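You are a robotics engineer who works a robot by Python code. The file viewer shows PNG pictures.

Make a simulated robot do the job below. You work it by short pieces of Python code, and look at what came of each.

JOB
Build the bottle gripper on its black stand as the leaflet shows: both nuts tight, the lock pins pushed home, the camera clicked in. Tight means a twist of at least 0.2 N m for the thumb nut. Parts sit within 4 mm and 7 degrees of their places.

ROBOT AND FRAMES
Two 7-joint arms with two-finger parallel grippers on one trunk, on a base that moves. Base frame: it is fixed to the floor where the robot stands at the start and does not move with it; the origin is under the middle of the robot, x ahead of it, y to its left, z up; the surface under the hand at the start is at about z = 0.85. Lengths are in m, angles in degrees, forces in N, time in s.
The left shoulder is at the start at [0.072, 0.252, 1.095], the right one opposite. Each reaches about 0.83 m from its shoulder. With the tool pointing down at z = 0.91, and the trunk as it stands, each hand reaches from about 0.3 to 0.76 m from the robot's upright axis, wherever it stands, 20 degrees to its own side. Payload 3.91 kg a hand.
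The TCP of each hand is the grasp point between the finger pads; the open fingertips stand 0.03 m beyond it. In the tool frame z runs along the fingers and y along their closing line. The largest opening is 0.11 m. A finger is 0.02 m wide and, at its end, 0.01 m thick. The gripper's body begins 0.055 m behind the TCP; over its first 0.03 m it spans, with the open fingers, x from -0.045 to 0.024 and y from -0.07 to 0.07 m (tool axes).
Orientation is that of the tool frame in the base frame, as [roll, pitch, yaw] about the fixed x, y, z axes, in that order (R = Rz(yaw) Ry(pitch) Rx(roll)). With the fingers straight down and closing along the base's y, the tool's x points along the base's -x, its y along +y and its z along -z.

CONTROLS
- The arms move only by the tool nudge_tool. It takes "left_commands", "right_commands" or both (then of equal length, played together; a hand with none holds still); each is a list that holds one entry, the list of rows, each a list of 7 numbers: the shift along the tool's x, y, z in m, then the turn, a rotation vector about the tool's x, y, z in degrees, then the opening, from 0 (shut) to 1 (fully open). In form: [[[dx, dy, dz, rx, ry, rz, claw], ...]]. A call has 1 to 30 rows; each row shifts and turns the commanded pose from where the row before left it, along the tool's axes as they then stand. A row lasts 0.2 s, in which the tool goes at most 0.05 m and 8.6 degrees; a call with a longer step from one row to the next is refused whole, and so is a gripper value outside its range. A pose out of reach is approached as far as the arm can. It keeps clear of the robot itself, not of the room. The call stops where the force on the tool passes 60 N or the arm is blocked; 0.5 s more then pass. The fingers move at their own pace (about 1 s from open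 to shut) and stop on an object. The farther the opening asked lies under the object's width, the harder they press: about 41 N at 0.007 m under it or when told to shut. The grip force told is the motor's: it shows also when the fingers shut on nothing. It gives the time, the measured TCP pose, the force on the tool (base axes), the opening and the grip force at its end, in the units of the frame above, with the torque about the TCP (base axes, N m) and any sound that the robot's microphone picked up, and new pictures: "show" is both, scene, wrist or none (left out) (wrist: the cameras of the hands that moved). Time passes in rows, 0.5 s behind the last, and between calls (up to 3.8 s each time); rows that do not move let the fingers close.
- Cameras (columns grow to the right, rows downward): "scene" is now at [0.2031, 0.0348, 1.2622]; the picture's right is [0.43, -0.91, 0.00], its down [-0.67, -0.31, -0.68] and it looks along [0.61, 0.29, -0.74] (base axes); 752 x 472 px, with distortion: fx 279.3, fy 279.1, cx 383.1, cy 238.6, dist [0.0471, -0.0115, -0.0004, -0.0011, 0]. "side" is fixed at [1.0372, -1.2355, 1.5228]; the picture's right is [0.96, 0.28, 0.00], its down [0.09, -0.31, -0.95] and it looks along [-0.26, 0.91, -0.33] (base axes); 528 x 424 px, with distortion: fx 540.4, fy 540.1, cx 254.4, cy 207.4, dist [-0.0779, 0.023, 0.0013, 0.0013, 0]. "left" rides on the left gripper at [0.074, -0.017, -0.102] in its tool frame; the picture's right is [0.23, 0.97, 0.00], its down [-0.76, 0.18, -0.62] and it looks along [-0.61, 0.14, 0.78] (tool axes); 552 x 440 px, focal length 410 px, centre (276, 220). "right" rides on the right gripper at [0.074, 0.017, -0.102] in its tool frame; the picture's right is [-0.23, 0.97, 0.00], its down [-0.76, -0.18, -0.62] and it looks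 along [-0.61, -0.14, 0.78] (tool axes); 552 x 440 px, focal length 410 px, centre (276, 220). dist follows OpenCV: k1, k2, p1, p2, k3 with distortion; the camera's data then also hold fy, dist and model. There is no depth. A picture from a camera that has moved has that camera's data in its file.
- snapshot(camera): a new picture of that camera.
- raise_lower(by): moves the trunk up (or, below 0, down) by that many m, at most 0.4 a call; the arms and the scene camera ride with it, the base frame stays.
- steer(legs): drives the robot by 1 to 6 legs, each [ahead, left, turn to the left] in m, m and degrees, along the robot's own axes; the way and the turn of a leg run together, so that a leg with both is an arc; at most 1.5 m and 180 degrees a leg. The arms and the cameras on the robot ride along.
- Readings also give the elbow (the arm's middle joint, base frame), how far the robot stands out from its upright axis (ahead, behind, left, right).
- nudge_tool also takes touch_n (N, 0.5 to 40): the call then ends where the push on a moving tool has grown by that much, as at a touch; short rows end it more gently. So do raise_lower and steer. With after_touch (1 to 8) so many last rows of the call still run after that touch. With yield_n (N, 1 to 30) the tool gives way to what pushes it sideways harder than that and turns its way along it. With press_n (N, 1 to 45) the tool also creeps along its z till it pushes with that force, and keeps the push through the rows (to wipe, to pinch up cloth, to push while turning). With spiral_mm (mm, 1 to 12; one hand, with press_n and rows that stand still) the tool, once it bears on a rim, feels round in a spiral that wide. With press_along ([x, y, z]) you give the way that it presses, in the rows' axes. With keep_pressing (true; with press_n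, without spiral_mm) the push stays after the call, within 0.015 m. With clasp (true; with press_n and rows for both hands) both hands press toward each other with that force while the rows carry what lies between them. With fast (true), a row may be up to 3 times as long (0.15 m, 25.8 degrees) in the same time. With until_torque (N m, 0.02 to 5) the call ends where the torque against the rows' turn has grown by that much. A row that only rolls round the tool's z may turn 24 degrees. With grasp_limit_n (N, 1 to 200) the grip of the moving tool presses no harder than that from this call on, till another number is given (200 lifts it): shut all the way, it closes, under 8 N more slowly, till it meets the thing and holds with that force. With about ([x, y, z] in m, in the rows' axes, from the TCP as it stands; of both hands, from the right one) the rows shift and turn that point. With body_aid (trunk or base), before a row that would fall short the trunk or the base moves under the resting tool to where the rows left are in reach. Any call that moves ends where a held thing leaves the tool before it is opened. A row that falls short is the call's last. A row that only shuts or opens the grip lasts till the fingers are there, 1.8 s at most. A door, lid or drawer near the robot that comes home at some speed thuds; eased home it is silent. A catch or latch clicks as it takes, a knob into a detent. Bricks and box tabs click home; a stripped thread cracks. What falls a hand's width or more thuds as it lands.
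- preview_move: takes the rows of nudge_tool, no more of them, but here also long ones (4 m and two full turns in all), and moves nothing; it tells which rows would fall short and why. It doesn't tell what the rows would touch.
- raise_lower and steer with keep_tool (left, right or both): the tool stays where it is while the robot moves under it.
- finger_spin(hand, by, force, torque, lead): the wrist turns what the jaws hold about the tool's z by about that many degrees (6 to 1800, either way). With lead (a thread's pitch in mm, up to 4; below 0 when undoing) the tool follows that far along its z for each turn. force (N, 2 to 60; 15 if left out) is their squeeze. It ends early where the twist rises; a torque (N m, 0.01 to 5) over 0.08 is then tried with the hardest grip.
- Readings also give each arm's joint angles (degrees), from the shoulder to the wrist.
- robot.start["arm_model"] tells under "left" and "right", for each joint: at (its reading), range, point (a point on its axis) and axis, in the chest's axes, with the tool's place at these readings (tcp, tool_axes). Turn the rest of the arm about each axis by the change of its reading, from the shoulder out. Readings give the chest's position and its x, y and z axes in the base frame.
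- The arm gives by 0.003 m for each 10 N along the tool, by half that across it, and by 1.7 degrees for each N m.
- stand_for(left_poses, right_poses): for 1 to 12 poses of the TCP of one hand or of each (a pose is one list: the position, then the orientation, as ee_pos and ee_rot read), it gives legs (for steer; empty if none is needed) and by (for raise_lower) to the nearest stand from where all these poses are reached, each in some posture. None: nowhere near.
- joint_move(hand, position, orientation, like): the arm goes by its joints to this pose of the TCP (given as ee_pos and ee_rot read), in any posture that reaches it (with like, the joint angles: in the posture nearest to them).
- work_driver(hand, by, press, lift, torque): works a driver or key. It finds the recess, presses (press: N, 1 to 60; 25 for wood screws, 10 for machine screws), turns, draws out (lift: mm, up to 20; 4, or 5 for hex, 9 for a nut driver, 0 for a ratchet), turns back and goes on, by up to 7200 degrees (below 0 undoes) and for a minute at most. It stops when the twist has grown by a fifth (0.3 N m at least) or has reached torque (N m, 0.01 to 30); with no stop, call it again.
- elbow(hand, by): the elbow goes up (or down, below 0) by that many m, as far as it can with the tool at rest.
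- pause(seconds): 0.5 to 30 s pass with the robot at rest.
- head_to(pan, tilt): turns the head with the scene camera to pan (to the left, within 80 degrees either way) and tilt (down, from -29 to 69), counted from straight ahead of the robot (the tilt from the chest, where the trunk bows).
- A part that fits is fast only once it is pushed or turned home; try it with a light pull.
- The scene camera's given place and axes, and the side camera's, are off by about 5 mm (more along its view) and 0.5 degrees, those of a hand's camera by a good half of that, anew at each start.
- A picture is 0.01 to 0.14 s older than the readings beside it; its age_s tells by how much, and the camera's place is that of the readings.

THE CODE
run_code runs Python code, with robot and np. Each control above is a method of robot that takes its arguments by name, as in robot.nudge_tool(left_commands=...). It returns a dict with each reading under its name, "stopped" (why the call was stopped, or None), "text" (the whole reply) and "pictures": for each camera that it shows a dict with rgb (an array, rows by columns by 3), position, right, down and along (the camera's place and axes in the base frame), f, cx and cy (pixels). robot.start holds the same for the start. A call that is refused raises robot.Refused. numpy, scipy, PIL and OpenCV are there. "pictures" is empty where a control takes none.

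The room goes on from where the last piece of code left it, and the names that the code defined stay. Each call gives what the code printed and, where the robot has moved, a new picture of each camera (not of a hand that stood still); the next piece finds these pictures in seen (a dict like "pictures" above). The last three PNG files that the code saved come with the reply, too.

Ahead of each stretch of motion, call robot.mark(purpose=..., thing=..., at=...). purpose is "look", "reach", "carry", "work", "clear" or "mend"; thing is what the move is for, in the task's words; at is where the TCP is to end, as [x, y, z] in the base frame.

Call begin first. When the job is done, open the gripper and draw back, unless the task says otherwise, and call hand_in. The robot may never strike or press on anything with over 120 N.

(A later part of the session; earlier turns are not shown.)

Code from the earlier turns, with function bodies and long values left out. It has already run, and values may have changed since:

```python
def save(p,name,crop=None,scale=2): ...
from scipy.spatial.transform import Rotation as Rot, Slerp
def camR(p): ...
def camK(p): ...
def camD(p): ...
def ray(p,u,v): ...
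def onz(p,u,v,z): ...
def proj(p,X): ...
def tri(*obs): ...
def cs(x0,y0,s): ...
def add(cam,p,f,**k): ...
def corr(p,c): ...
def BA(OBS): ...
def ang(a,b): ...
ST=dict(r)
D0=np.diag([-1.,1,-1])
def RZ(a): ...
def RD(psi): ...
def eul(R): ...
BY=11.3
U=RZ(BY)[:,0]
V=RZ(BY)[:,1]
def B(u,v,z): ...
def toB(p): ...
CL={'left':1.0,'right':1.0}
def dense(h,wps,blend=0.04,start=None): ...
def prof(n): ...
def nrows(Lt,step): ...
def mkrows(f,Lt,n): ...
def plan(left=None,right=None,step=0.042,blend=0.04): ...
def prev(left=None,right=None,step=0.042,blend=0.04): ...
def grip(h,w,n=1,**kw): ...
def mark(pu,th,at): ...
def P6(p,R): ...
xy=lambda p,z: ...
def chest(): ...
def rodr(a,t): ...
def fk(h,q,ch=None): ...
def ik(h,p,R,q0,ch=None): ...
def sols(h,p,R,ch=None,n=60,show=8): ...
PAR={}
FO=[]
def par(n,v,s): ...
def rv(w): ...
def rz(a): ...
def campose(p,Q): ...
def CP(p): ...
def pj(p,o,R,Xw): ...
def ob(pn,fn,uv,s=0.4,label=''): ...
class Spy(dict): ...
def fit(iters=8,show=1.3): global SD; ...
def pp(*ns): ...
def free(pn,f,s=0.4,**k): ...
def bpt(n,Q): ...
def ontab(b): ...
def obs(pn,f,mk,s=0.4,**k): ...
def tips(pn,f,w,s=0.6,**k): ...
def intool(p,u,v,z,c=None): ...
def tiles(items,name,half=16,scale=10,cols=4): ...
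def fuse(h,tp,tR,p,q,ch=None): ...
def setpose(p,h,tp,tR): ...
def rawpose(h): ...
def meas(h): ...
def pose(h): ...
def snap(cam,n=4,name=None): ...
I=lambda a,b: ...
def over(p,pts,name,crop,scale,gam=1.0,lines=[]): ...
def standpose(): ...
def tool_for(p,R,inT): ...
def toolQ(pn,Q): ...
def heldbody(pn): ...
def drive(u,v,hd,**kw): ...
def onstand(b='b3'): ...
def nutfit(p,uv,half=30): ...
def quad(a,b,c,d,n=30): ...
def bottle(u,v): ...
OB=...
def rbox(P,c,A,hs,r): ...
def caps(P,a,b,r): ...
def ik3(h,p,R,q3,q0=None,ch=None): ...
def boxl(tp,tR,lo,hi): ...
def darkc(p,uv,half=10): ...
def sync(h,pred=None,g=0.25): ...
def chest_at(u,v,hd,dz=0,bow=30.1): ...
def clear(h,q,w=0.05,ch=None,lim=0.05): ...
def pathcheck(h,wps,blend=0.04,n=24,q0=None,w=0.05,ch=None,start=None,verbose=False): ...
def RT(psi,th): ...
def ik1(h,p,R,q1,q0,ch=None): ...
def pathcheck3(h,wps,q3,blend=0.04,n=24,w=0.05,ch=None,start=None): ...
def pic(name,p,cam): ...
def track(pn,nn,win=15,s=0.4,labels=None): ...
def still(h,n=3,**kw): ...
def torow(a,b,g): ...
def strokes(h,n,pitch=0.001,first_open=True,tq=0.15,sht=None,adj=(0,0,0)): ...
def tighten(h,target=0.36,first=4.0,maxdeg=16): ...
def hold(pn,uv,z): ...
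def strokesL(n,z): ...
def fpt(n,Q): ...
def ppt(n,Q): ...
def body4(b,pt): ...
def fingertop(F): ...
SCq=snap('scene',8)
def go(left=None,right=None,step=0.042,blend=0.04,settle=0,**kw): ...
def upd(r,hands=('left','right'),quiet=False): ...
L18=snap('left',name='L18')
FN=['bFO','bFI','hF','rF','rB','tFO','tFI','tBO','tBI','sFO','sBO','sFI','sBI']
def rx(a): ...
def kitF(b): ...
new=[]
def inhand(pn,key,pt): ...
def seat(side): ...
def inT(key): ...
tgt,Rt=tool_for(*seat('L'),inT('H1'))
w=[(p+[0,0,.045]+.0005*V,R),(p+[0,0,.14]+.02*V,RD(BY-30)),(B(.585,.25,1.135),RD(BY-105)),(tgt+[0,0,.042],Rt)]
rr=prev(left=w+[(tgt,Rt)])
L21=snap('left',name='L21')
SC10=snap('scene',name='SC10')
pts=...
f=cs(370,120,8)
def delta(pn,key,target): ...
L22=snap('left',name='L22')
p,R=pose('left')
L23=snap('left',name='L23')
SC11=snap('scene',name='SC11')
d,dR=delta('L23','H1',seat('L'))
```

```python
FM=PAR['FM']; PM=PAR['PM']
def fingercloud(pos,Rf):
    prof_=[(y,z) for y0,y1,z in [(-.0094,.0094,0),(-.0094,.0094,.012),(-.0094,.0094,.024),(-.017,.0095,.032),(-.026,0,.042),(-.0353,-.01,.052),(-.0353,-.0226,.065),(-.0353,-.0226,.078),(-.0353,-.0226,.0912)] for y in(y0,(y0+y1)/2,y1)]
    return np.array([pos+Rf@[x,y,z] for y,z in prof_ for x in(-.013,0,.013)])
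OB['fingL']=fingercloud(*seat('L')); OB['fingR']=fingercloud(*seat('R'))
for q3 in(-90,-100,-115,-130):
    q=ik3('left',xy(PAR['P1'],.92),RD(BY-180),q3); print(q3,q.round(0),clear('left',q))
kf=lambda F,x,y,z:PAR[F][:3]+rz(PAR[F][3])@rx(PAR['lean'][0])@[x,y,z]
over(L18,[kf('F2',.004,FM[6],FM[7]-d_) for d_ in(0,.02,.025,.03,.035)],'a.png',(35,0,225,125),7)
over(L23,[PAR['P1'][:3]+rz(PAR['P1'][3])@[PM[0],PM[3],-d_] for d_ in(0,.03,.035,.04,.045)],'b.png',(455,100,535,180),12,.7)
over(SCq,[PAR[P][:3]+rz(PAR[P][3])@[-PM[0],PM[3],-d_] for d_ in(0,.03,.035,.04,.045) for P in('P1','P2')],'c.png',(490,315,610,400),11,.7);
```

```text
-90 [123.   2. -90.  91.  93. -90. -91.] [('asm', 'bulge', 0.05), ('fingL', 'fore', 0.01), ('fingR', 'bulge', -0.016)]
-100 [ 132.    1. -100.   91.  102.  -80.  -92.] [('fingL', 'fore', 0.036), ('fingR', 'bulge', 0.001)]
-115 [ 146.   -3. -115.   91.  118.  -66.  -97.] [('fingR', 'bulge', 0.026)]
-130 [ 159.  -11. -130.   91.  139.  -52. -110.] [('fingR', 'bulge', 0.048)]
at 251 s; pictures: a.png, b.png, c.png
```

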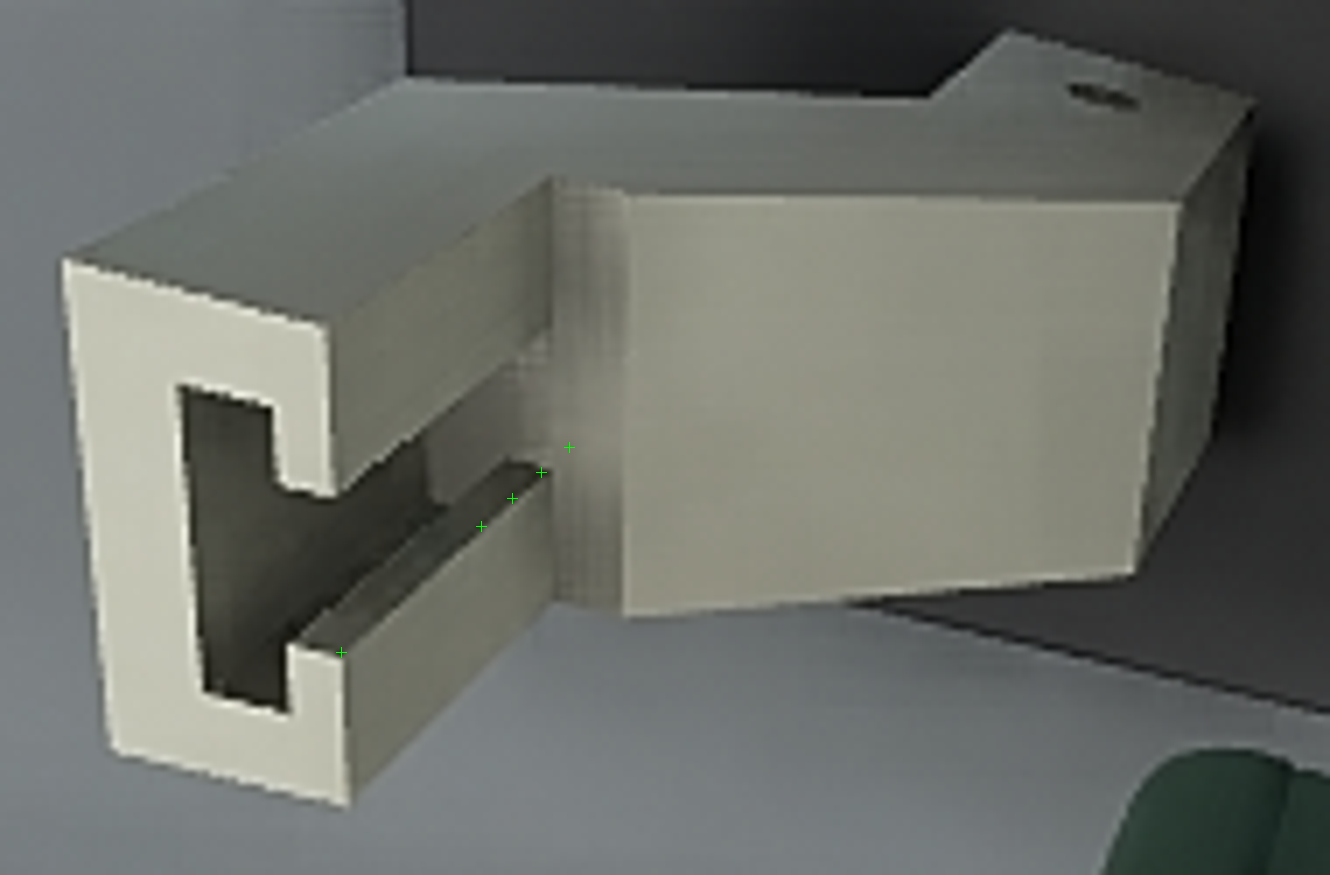

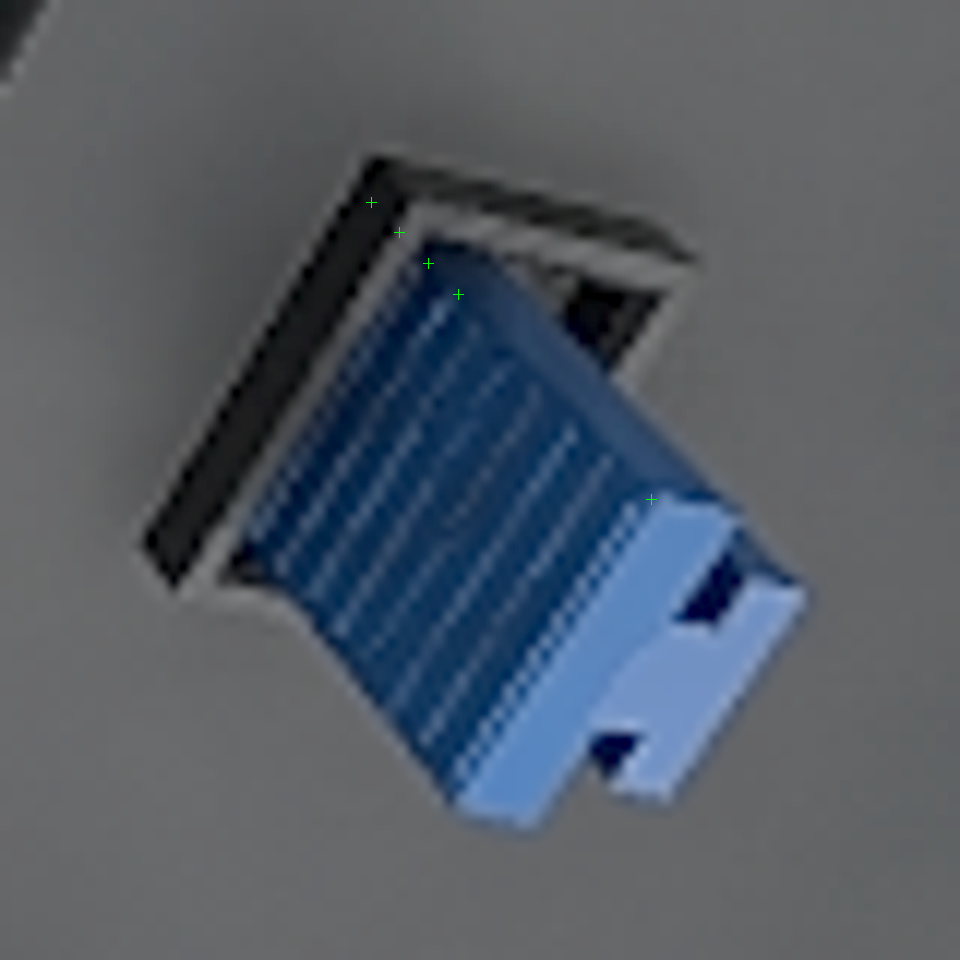

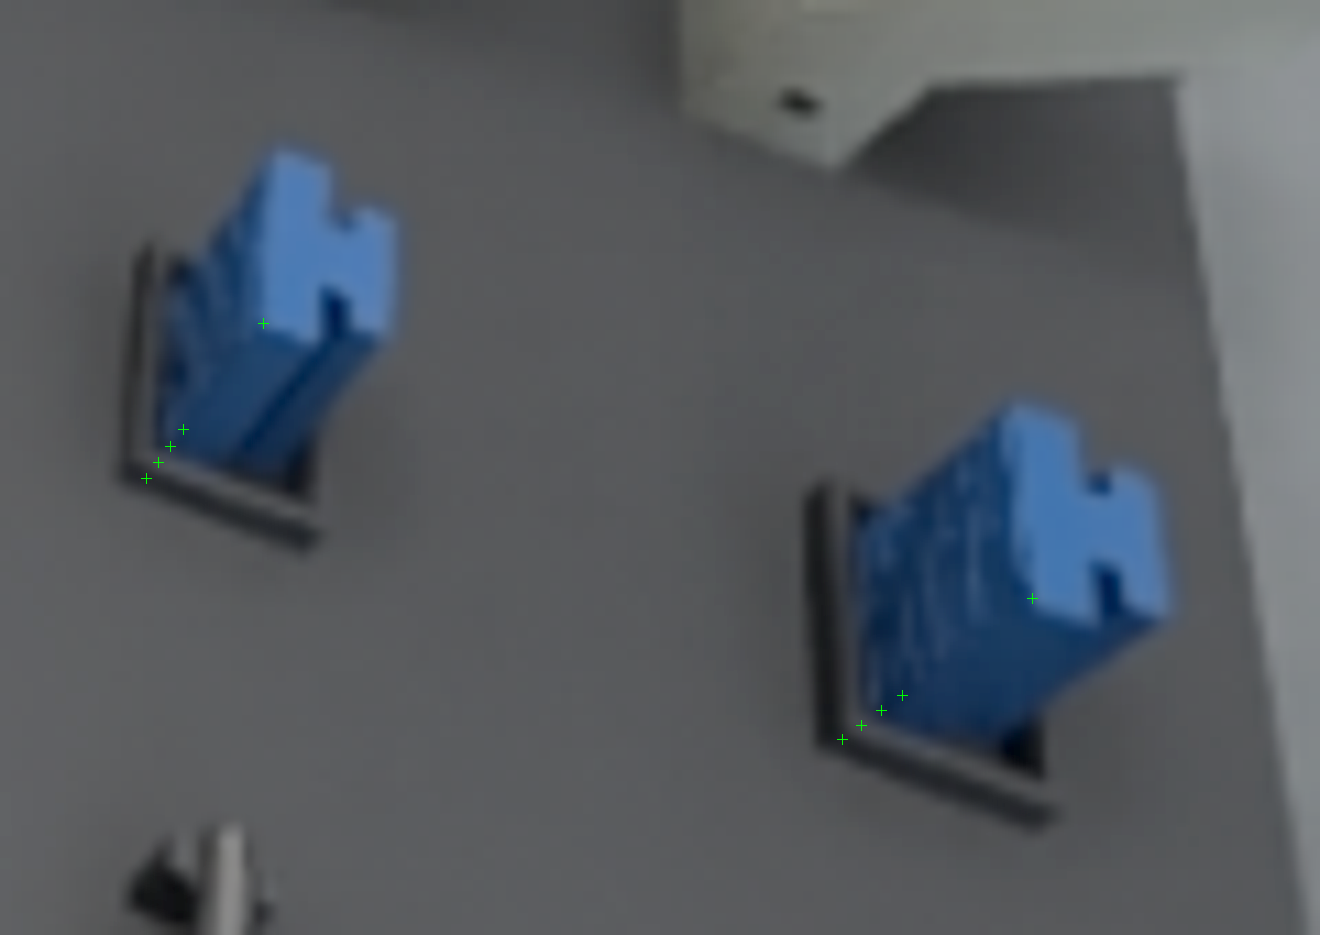

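```python
fingR=OB.pop('fingR')
obs('L18',cs(35,0,7),kitF('F2'),bFO=(1008,30),bFI=(1257,104),hF=(1104,96),tFO=(63,258),tFI=(329,327),tBO=(111,750),tBI=(349,806),sFO=(178,383),sFI=(275,407),sBO=(202,692),sBI=(289,716))
def padmid(P): PM=PAR['PM']; return PAR[P][:3]+rz(PAR[P][3])@[0,(PM[3]-PM[4])/2,0]
g=padmid('P1')
mark('clear','white finger',xy(pose('left')[0],1.125))
p,R=pose('left')
r=upd(robot.nudge_tool(left_commands=[[[0,0,-.0018,0,0,0,0.0],[0,0,0,0,0,0,0.028/.11]]]),['left']); CL['left']=.028/.11; sync('left',(p+[0,0,.0018],R))
p,R=pose('left'); Rp=RD(PAR['P1'][3]-180)
w=[(p+[0,0,.055],R),(xy(g,1.10),Rp),(xy(g,0.975),Rp)]
pathcheck3('left',w,-90,.025); assert 'every row' in prev(left=w+[(xy(g,.92),Rp)])['text']
mark('reach','blue pad',xy(g,.92))
go(left=w,blend=0.025)
r=upd(robot.elbow(hand='left',by=0.05),['left']); sync('left',pose('left')); print(clear('left',ST['left_joint angles'],lim=.1))
L24=snap('left',name='L24'); PN=['pFI','pBI','pFO','pBO','rFO','rBO','rFI','rBI']
over(L24,[body4('P1',ppt)(n)(PAR) for n in PN],'a.png',(220,30,340,150),9,.8);
```

```text
t 251.2 stopped: None
  left [0.4961, 0.461, 1.0806] F [0.9, -0.4, -0.8] M [-0.04, -0.02, 0.03] w 0.0283 0.0 q [141, 32, -86, 98, 110, -102, -111]
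     est left [0.4952 0.4607 1.0815] B [0.5759 0.3547 1.0815] [  -0.12   -0.14 -168.54] ('meas-pred mm', array([ 0.4,  0.2, -1.6]))
clearance -90 {} end q [132.   3. -90.  91. 101. -90. -91.]
preview 13 every row is in reach
t 254.0 stopped: None
  left [0.4906, 0.253, 0.9751] F [-0.4, -0.4, 0.5] M [0.01, 0.0, 0.01] w 0.0283 0.0 q [134, 3, -93, 90, 104, -87, -93]
     est left [0.4901 0.2516 0.975 ] B [0.5299 0.1507 0.975 ] [   0.04   -0.02 -168.41] ('meas-pred mm', array([1.6, 0.9, 0. ]))
t 254.8 stopped: None
  left [0.4919, 0.252, 0.9745] F [0.9, 0.2, 0.3] M [-0.02, 0.06, 0.02] w 0.0283 0.0 q [144, 1, -104, 90, 114, -77, -96]
     est left [0.4905 0.2515 0.9751] B [0.5302 0.1506 0.9751] [   0.05   -0.02 -168.43] ('meas-pred mm', array([ 1.3, -0.1,  0.5]))
[('asm', 'body', 0.084), ('fingL', 'bulge', 0.085)]
at 255 s; pictures: scene, left, side, a.png
```

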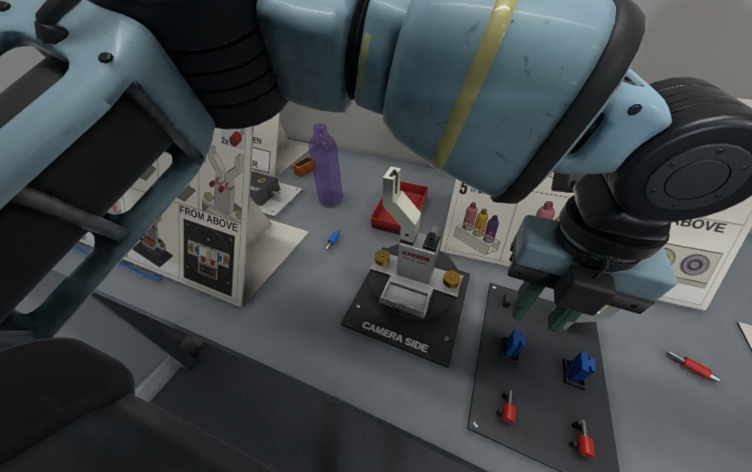

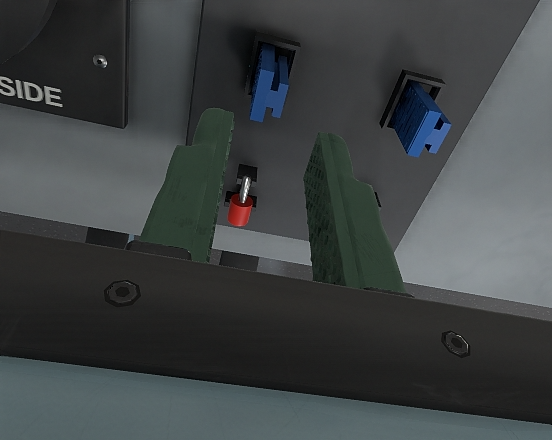

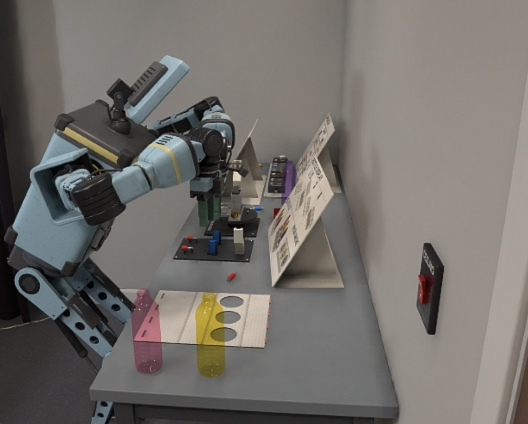

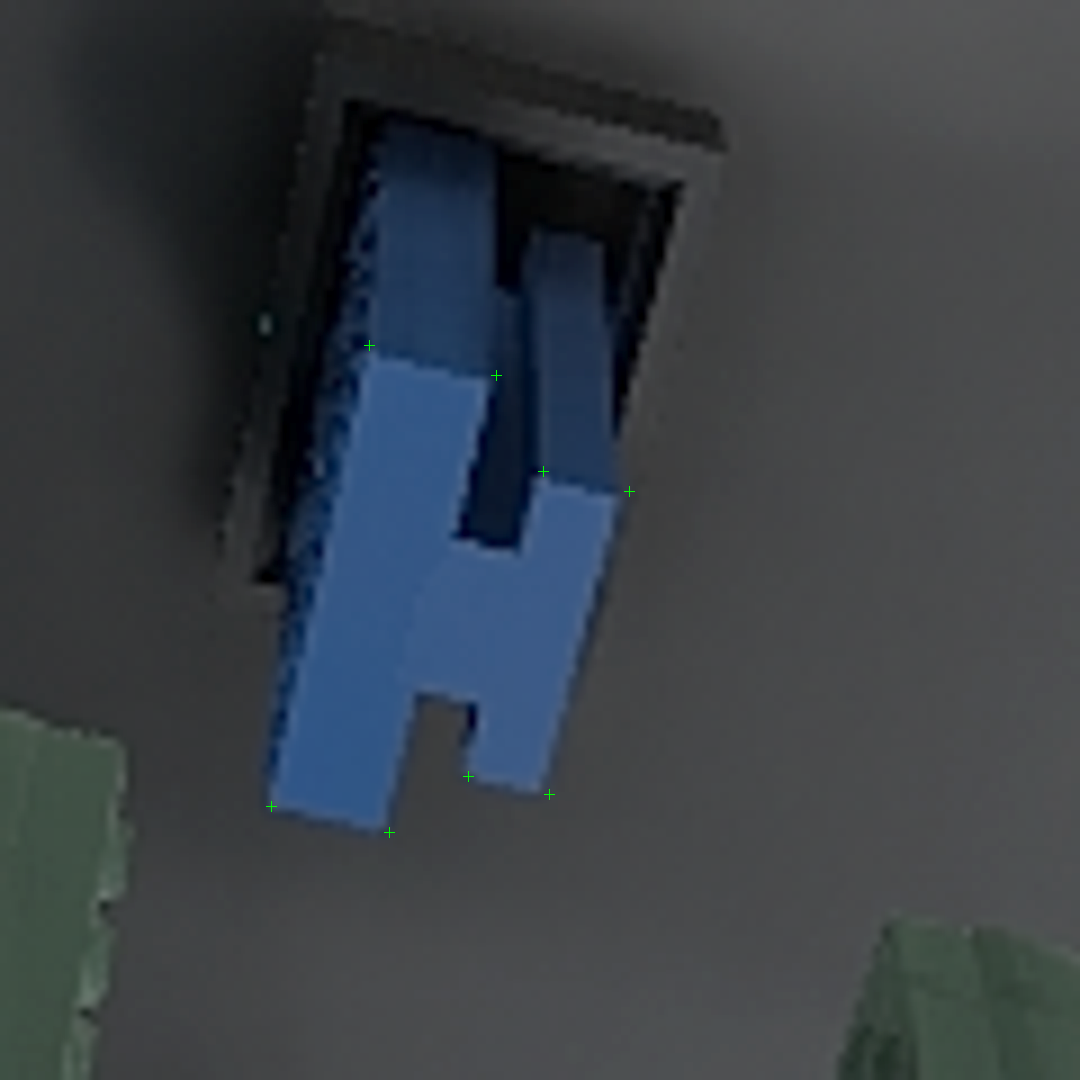

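```python
par('PH',.043,.004)
_ppt=ppt
def ppt(n,Q):
    return _ppt(n[:3],Q)-([0,0,Q['PH'][0]] if len(n)>3 else np.zeros(3))
f=cs(220,30,9)
obs('L24',f,body4('P1',ppt),.25,pBI=(373,354),pBO=(490,380),pFI=(272,805),pFO=(385,830),rBI=(541,479),rBO=(617,497),rFI=(469,774),rFO=(541,792),rBOb=(604,240),rBIb=(533,224))
free('L24',I,.5,sFR=(100.2,61.5))
fit(4); pp('NL24','P1','PM','PH','FM')
g=padmid('P1'); tp,tR=toolQ('L24',PAR); p,R=pose('left'); d=g+[0,0,.021]-tp; print(d)
Rg=RD(PAR['P1'][3]-180)@tR.T@R
go(left=[(p+d,Rg,0.023)],step=0.016,settle=1); print(clear('left',ST['left_joint angles'],lim=.1))
L25=snap('left',name='L25')
over(L25,[body4('P1',ppt)(n)(PAR) for n in PN+['rBOb','rBIb']],'a.png',(215,75,335,195),9,.8);
```

```text
rms 0.79 bad: [('S0', 'tR', [-0.1, -1.7]), ('L4', 'jRFR', [-0.9, -1.0]), ('L5', 'jRFR', [-1.1, -1.1]), ('SC4', 'fFR', [-0.9, -0.4]), ('R10', 'tRBL', [0.8, -1.2])]
  NL24 [ 0.0001 -0.0001  0.0003 -0.0004  0.0001  0.0003] +- [0.0003 0.0002 0.0004 0.0012 0.0012 0.0013]
  P1 [ 0.4906  0.2466  0.8987 11.5126] +- [0.0002 0.0002 0.0008 0.2086]
  PM [0.0121 0.008  0.0055 0.0116 0.002 ] +- [0.0001 0.0001 0.0001 0.0001 0.    ]
  PH [0.0404] +- [0.0004]
  FM [ 0.013   0.0095  0.0106  0.0094  0.0316 -0.0353 -0.0226  0.0913 -0.0301 -0.0254  0.0083] +- [0.     0.0001 0.0003 0.0001 0.0002 0.0003 0.0003 0.0003 0.0003 0.0003 0.    ]
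[-0.002  -0.0001 -0.0561]
t 256.3 stopped: None
  left [0.4878, 0.2517, 0.9183] F [0.1, -0.6, 0.5] M [-0.01, 0.0, 0.01] w 0.0225 0.0 q [140, 0, -108, 92, 110, -72, -94]
     est left [0.4883 0.2515 0.9189] B [0.5281 0.151  0.9189] [  -0.03   -0.03 -168.44] ('meas-pred mm', array([-0.8,  0.2, -0.4]))
[('asm', 'body', 0.079), ('fingL', 'bulge', 0.052)]
at 256 s; pictures: scene, left, side, a.png
```

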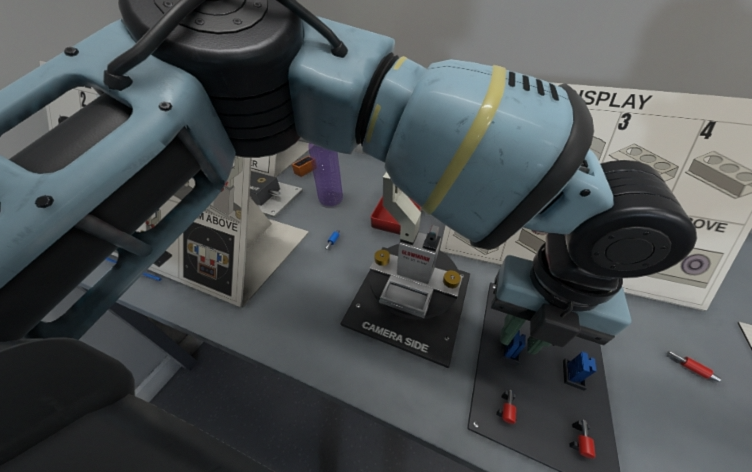

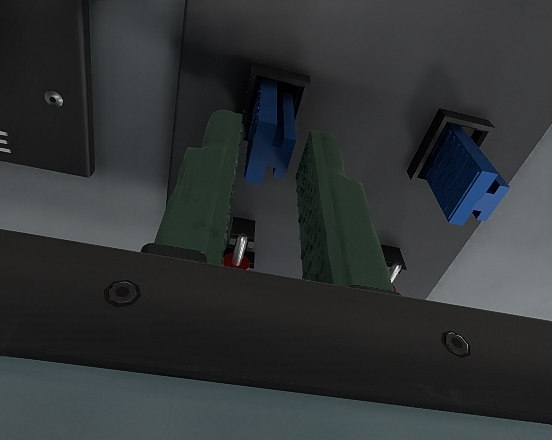

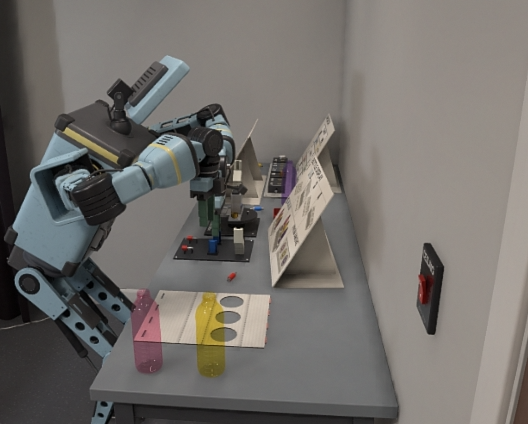

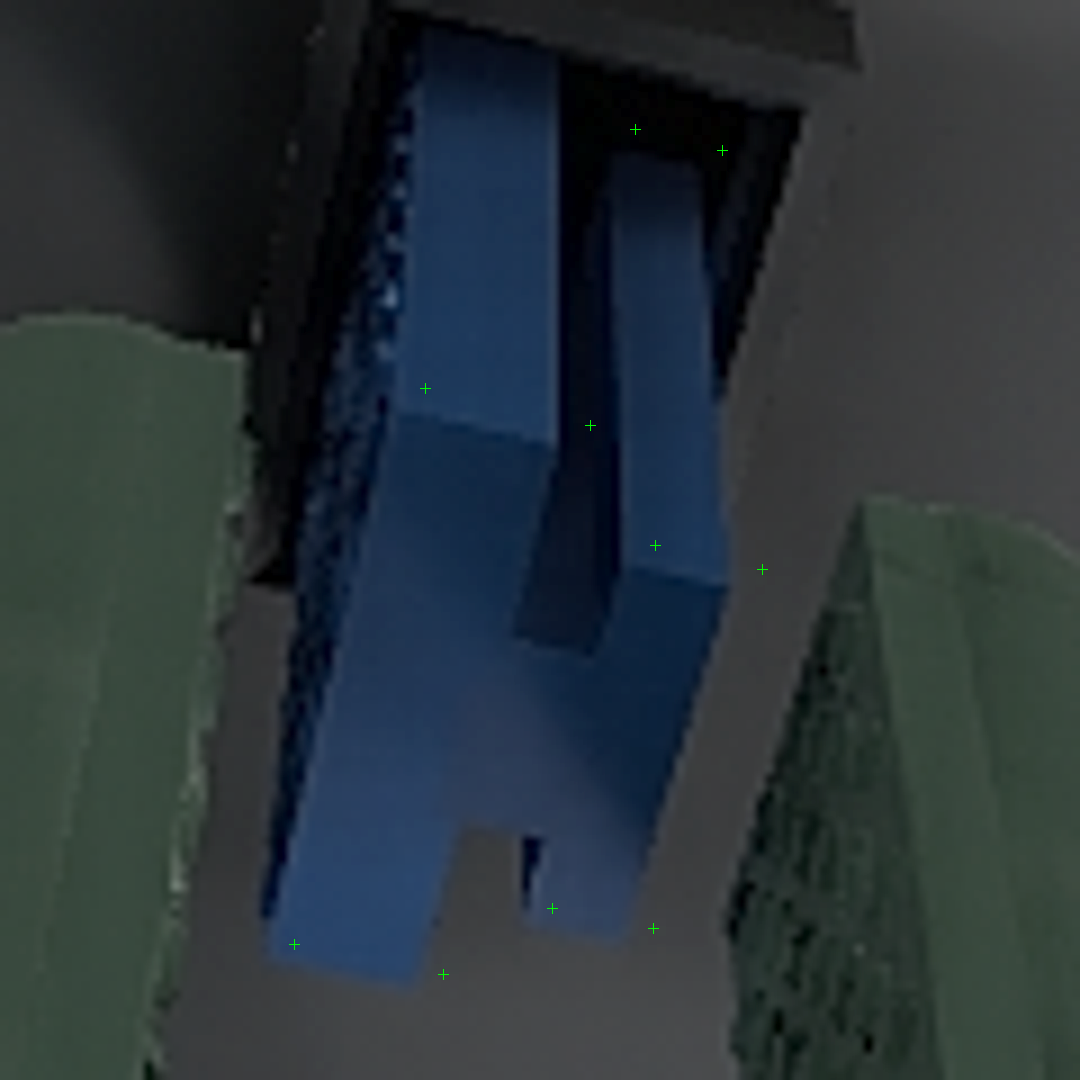

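```python
f=cs(215,75,9)
obs('L25',f,body4('P1',ppt),.25,pBI=(402,411),pBO=(555,446),pFI=(267,960),pFO=(413,991),rBI=(622,566),rBO=(727,590),rFI=(525,922),rFO=(621,943),rBOb=(698,166),rBIb=(613,146))
free('L25',I,.5,sFR=(53.8,99.2))
fit(4); pp('NL25','P1','PM','PH')
g=padmid('P1'); tp,tR=toolQ('L25',PAR); p,R=pose('left'); d=g+[0,0,.0222]-tp; print(d)
r=upd(robot.nudge_tool(left_commands=[[[*map(float,R.T@d),0,0,0,0.02/0.11],[0,0,0,0,0,0,0.02/.11],[0,0,0,0,0,0,0.0]]],grasp_limit_n=30),['left']); CL['left']=0; sync('left',(p+d,R))
L26=snap('left',name='L26')
if 0.010<ST['left_grip_width']<0.016:
    p,R=pose('left'); WAITL=B(.55,.49,1.15)
    w=[(p+[0,0,.05],R),(p+[0,0,.15]-.02*U+.02*V,RD(BY-150)),(B(.49,.33,1.14),RD(BY-80)),(WAITL,RD(BY-10))]
    pathcheck3('left',w,-95,.03); rr=prev(left=w)
    if 'every row' in rr['text']:
        mark('carry','blue pad',WAITL); go(left=w,blend=0.03,step=0.047)
L27=snap('left',name='L27')
over(L26,[],'a.png',(215,65,335,195),8,.8);over(L27,[],'b.png',(215,65,335,195),8,.8);
```

```text
rms 0.79 bad: [('S0', 'tR', [-0.1, -1.7]), ('L4', 'jRFR', [-0.9, -1.0]), ('L5', 'jRFR', [-1.1, -1.1]), ('R10', 'tRBL', [0.8, -1.3]), ('L0', 'pFI', [-1.3, -0.2])]
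  NL25 [ 0.0009 -0.0007 -0.0001  0.0004  0.0004  0.0003] +- [0.0003 0.0002 0.0003 0.0011 0.0012 0.0012]
  P1 [ 0.4905  0.2467  0.8988 11.4041] +- [0.0002 0.0002 0.0007 0.1428]
  PM [0.0121 0.008  0.0055 0.0114 0.002 ] +- [0.     0.     0.0001 0.0001 0.    ]
  PH [0.0404] +- [0.0003]
[0.001  0.0003 0.0025]
t 257.7 stopped: None
   left_mean force : [0.05, 0.09, -0.1]
  left [0.4897, 0.2518, 0.9213] F [0.5, -0.3, -0.3] M [0.01, 0.01, 0.02] w 0.0125 25.1 q [140, 0, -108, 92, 110, -72, -94]
     est left [0.4891 0.2519 0.9216] B [0.529  0.1512 0.9216] [   0.     -0.06 -168.45] ('meas-pred mm', array([-0.5,  0.2,  0.6]))
clearance -95 {'fingL': ('fore', 0.022, [0.529, 0.151, 0.922])} end q [ 157.   50.  -95.   99.  118. -108.   43.]
preview 27 every row is in reach
t 263.2 stopped: None
  left [0.4426, 0.5873, 1.15] F [-0.4, 0.1, -1.0] M [-0.01, 0.01, -0.01] w 0.0125 24.6 q [160, 50, -99, 100, 119, -106, 43]
     est left [0.4432 0.5881 1.15  ] B [0.5499 0.4899 1.15  ] [ 0.02 -0.01  1.33] ('meas-pred mm', array([-0.3, -0.6,  0.2]))
at 263 s; pictures: scene, left, side, a.png, b.png
```

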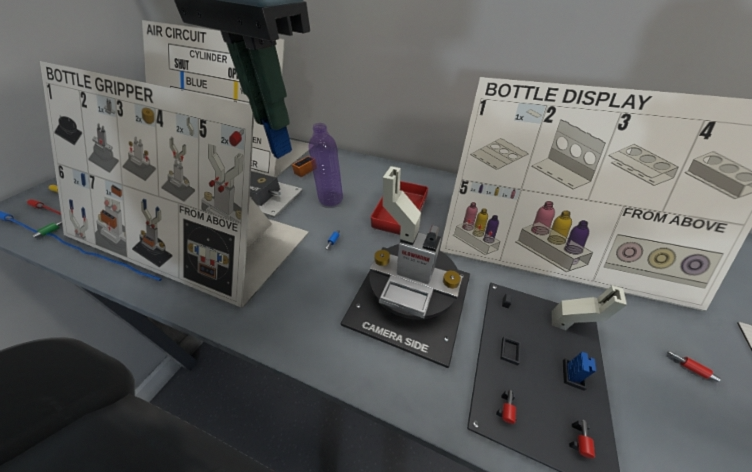

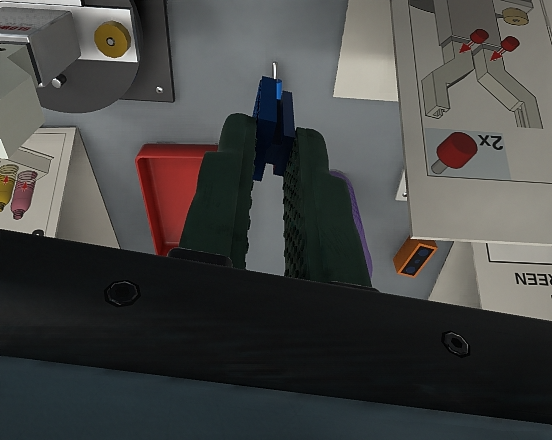

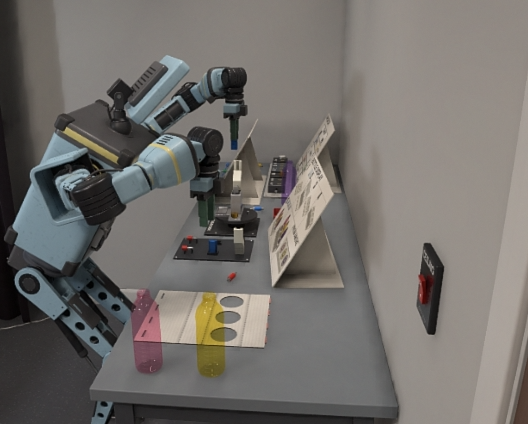

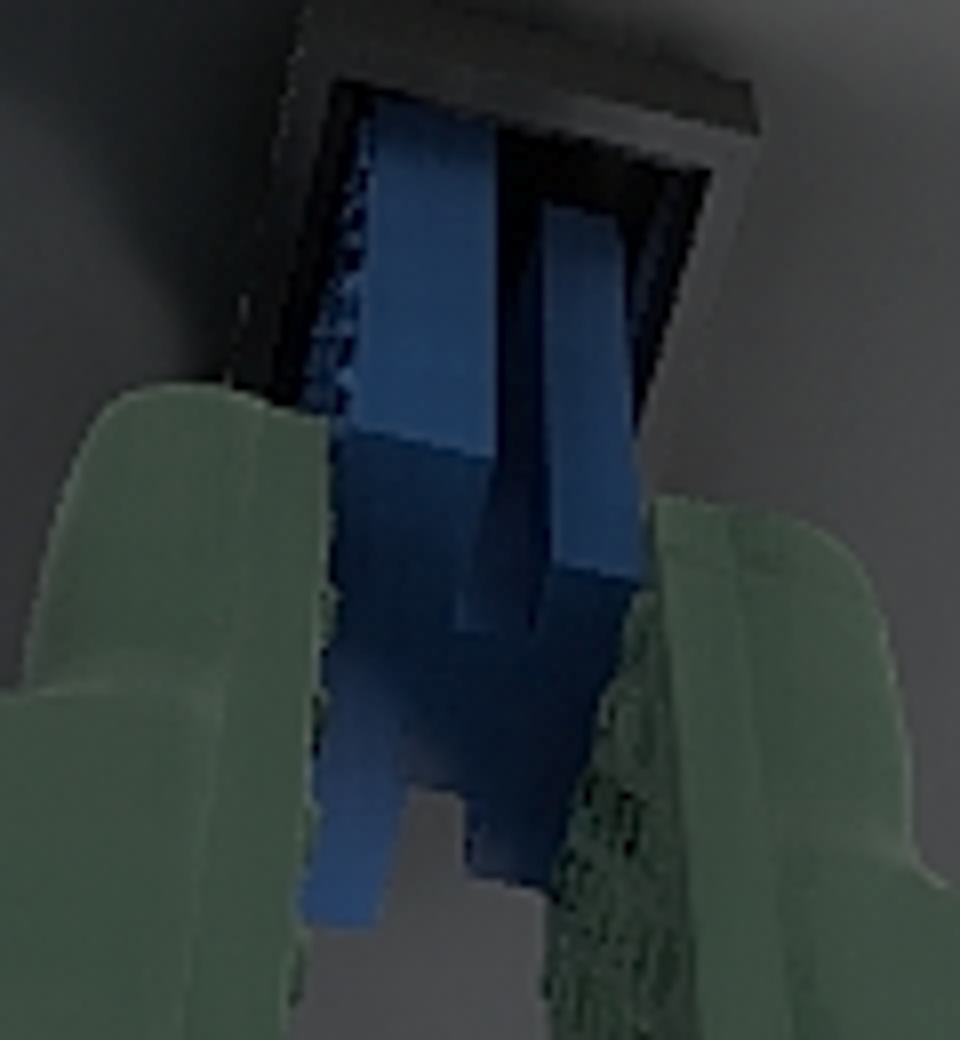

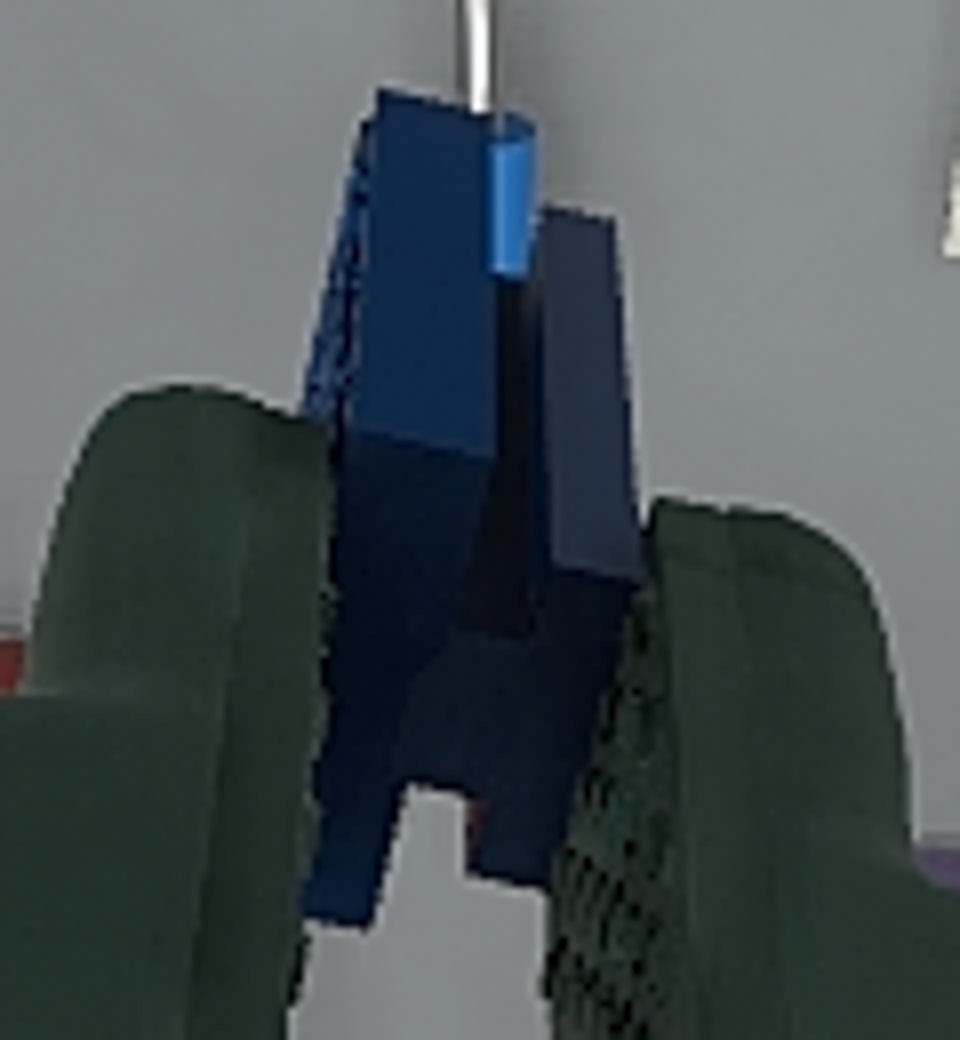

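```python
sync('right'); g=fingertop('F2')
mark('reach','second white finger',g+[0,0,.006])
go(right=[(xy(g,1.03)-.02*V,RD(BY),0.034),(xy(g,.998),RD(BY),0.034)],step=0.035,settle=1)
R11=snap('right',name='R11'); over(R11,[kitF('F2')(n)(PAR) for n in FN]+[PAR['kBR']],'a.png',(170,10,420,200),5);
```

```text
est right [0.5527 0.0098 1.0498] B [ 0.5439 -0.0987  1.0498] [0.08 0.05 0.41] 
t 265.1 stopped: None
  right [0.586, 0.1737, 0.9976] F [-0.4, 0.0, -0.1] M [0.0, 0.0, -0.03] w 0.0332 0.0 q [131, 36, -88, 98, -80, 97, -117]
     est right [0.5866 0.1739 0.9979] B [0.6093 0.0556 0.9979] [-0.03  0.03 11.27] ('meas-pred mm', array([-0.2, -0.7, -0.5]))
at 265 s; pictures: scene, right, side, a.png
```

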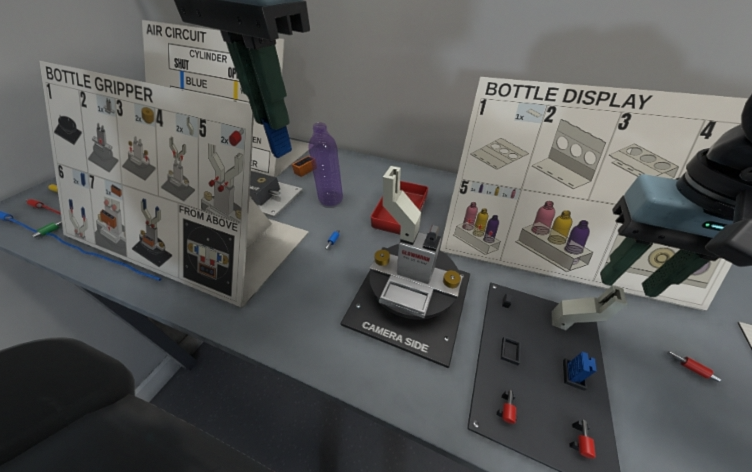

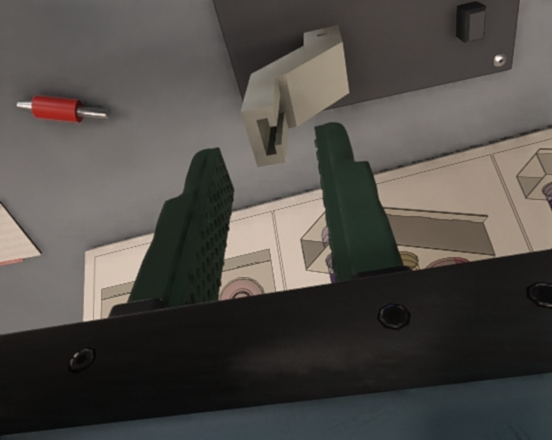

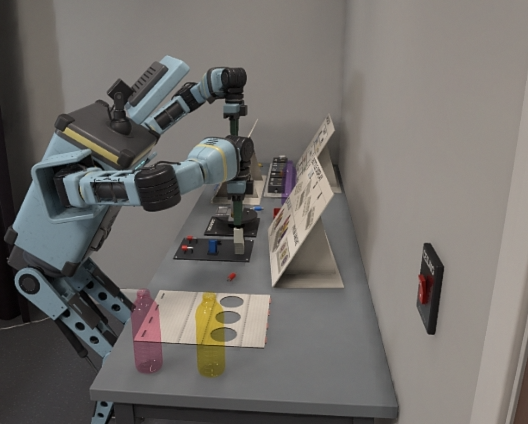

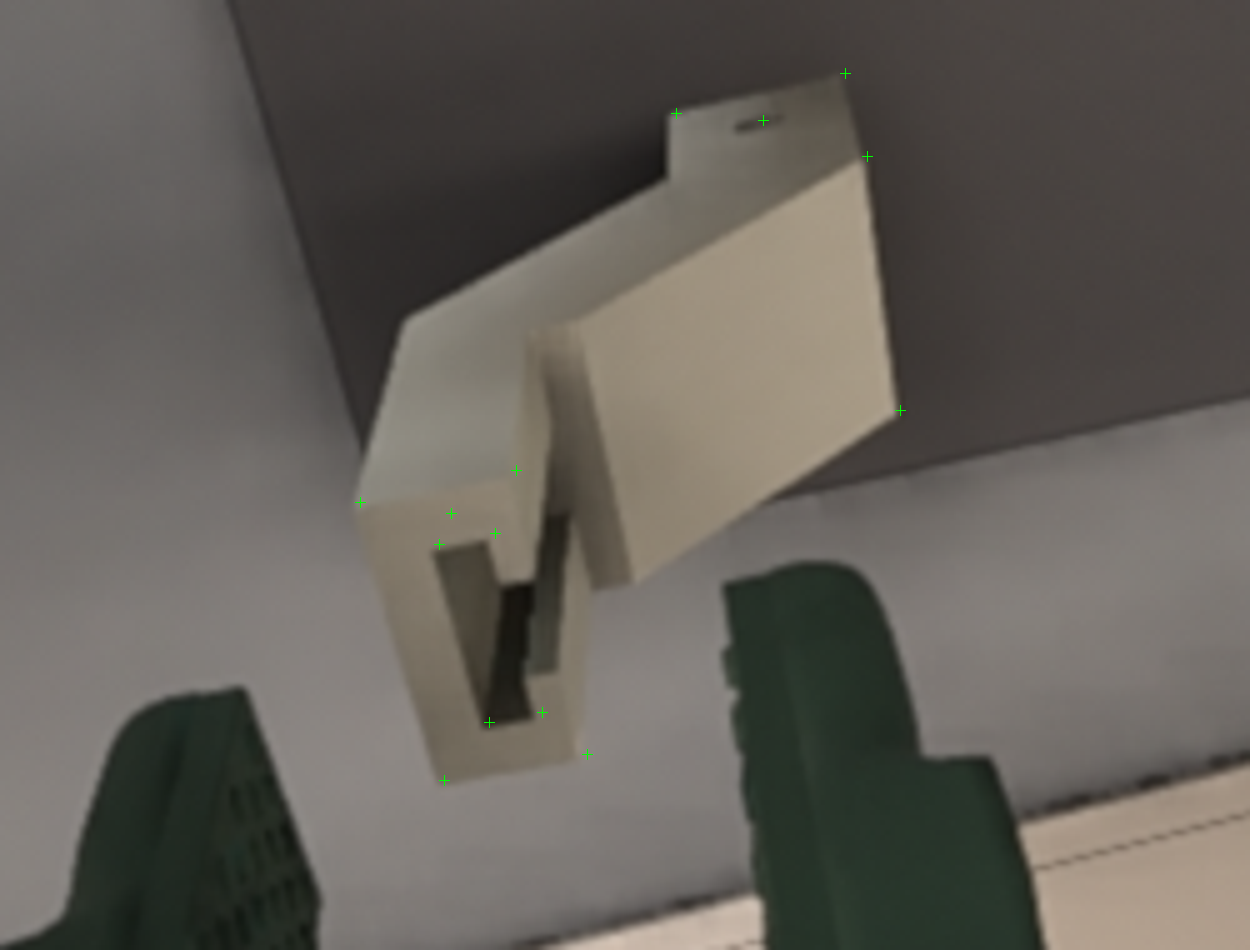

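```python
f=cs(170,10,5)
obs('R11',f,kitF('F2'),bFO=(670,115),bFI=(841,74),hF=(759,123),rF=(863,158),rB=(898,413),tFO=(355,508),tFI=(511,475),tBO=(440,786),tBI=(577,762),sFO=(431,550),sFI=(487,538),sBO=(483,729),sBI=(534,720))
free('R11',I,.6,kBL=(499.6,60.4))
fit(4); pp('NR11','F2')
g=fingertop('F2'); tp,tR=toolQ('R11',PAR); p,R=pose('right'); d=g+[0,0,.005]-.0008*V-tp; print(d)
go(right=[(p+d,rz(PAR['F2'][3])@D0@tR.T@R,0.029)],step=0.015)
grip('right',0.0,grasp_limit_n=200); sync('right',pose('right'))
R12=snap('right',name='R12')
par('H2',[0,.0289,.0965,0,0,0],np.array([.002,.002,.002,.003,.006,.003]))
ob(None,lambda Q:(Q['H2'][:3]+rv(Q['H2'][3:])@D0@[0,(Q['FM'][5]+Q['FM'][6])/2,.078])[1],[0],.00015,'H2c')
ob(None,lambda Q:toolQ('R12',Q)[0][2]-Q['H2'][2]-Q['F2'][2],[0],.0004,'H2z')
tgt,Rt=tool_for(*seat('R'),inT('H2')); p,R=pose('right')
w=[(p+[0,0,.05],R),(p+[0,0,.15]+.05*V,R),(tgt+[0,0,.05]-.05*V,Rt),(tgt+[0,0,.04],Rt)]
rr=prev(right=w+[(tgt,Rt)])
if 'every row' in rr['text'] and .010<ST['right_grip_width']<.014 and np.linalg.norm(ST['right_ft_force'])<8:
    mark('carry','second white finger',tgt)
    go(right=w,blend=0.025,step=0.035,settle=1)
R13=snap('right',name='R13'); SC12=snap('scene',name='SC12')
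BN=['fFL','fFR','jRFR','jRFL','jRBR','oR','tRFR','tRFL']
pts=[inhand('R13','H2',fpt)(n)(PAR) for n in FN]+[onstand('b4')(n)(PAR) for n in BN]+[PAR['stRt'],PAR['stLt']]+[seat('L')[0]+seat('L')[1]@fpt(n,PAR) for n in('hB','bBO','bBI','rB','rF','tFO','tFI','tBO','tBI')]
over(R13,pts,'a.png',(220,0,552,240),4.5,.8); over(SC12,pts,'b.png',(375,130,495,270),8,.8);
```

```text
rms 0.79 bad: [('S0', 'tR', [-0.1, -1.7]), ('L4', 'jRFR', [-0.9, -1.0]), ('L5', 'jRFR', [-1.1, -1.1]), ('SC4', 'fFR', [-0.9, -0.4]), ('R10', 'tRBL', [0.8, -1.2]), ('L0', 'pFI', [-1.3, -0.2])]
  NR11 [-0.0003  0.0005 -0.0004  0.0003 -0.0005  0.0001] +- [0.0003 0.0002 0.0004 0.0011 0.0011 0.0012]
  F2 [ 0.5808  0.2024  0.858  11.3695] +- [0.0003 0.0002 0.0008 0.1252]
[ 0.0005 -0.0006 -0.0427]
t 266.4 stopped: None
  right [0.5868, 0.1728, 0.9529] F [-0.4, -0.3, -0.1] M [0.04, -0.01, -0.02] w 0.0291 0.1 q [127, 36, -90, 100, -84, 93, -116]
     est right [0.5871 0.1733 0.9548] B [0.6096 0.0549 0.9548] [ 0.04 -0.03 11.4 ] ('meas-pred mm', array([-0. ,  0. , -1.6]))
t 267.2 stopped: None
   right_mean force : [0.0, 0.95, 0.05]
  right [0.587, 0.1728, 0.9532] F [0.6, 0.6, 0.7] M [0.1, 0.01, -0.02] w 0.0118 40.7 q [127, 36, -90, 100, -84, 93, -117]
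     est right [0.5871 0.1732 0.9546] B [0.6097 0.0548 0.9546] [ 0.03 -0.02 11.48] ('meas-pred mm', array([ 0.3, -0.4, -0.7]))
preview 12 every row is in reach
t 270.0 stopped: None
  right [0.5112, 0.3712, 1.1221] F [0.8, -0.6, 0.3] M [0.01, -0.01, 0.02] w 0.0118 41.1 q [146, 2, -86, 72, -67, 102, -107]
     est right [0.5122 0.3722 1.1214] B [0.5752 0.2646 1.1214] [-0.   0.  11.7] ('meas-pred mm', array([-0.5, -1. ,  0.7]))
at 270 s; pictures: scene, right, side, a.png, b.png
```

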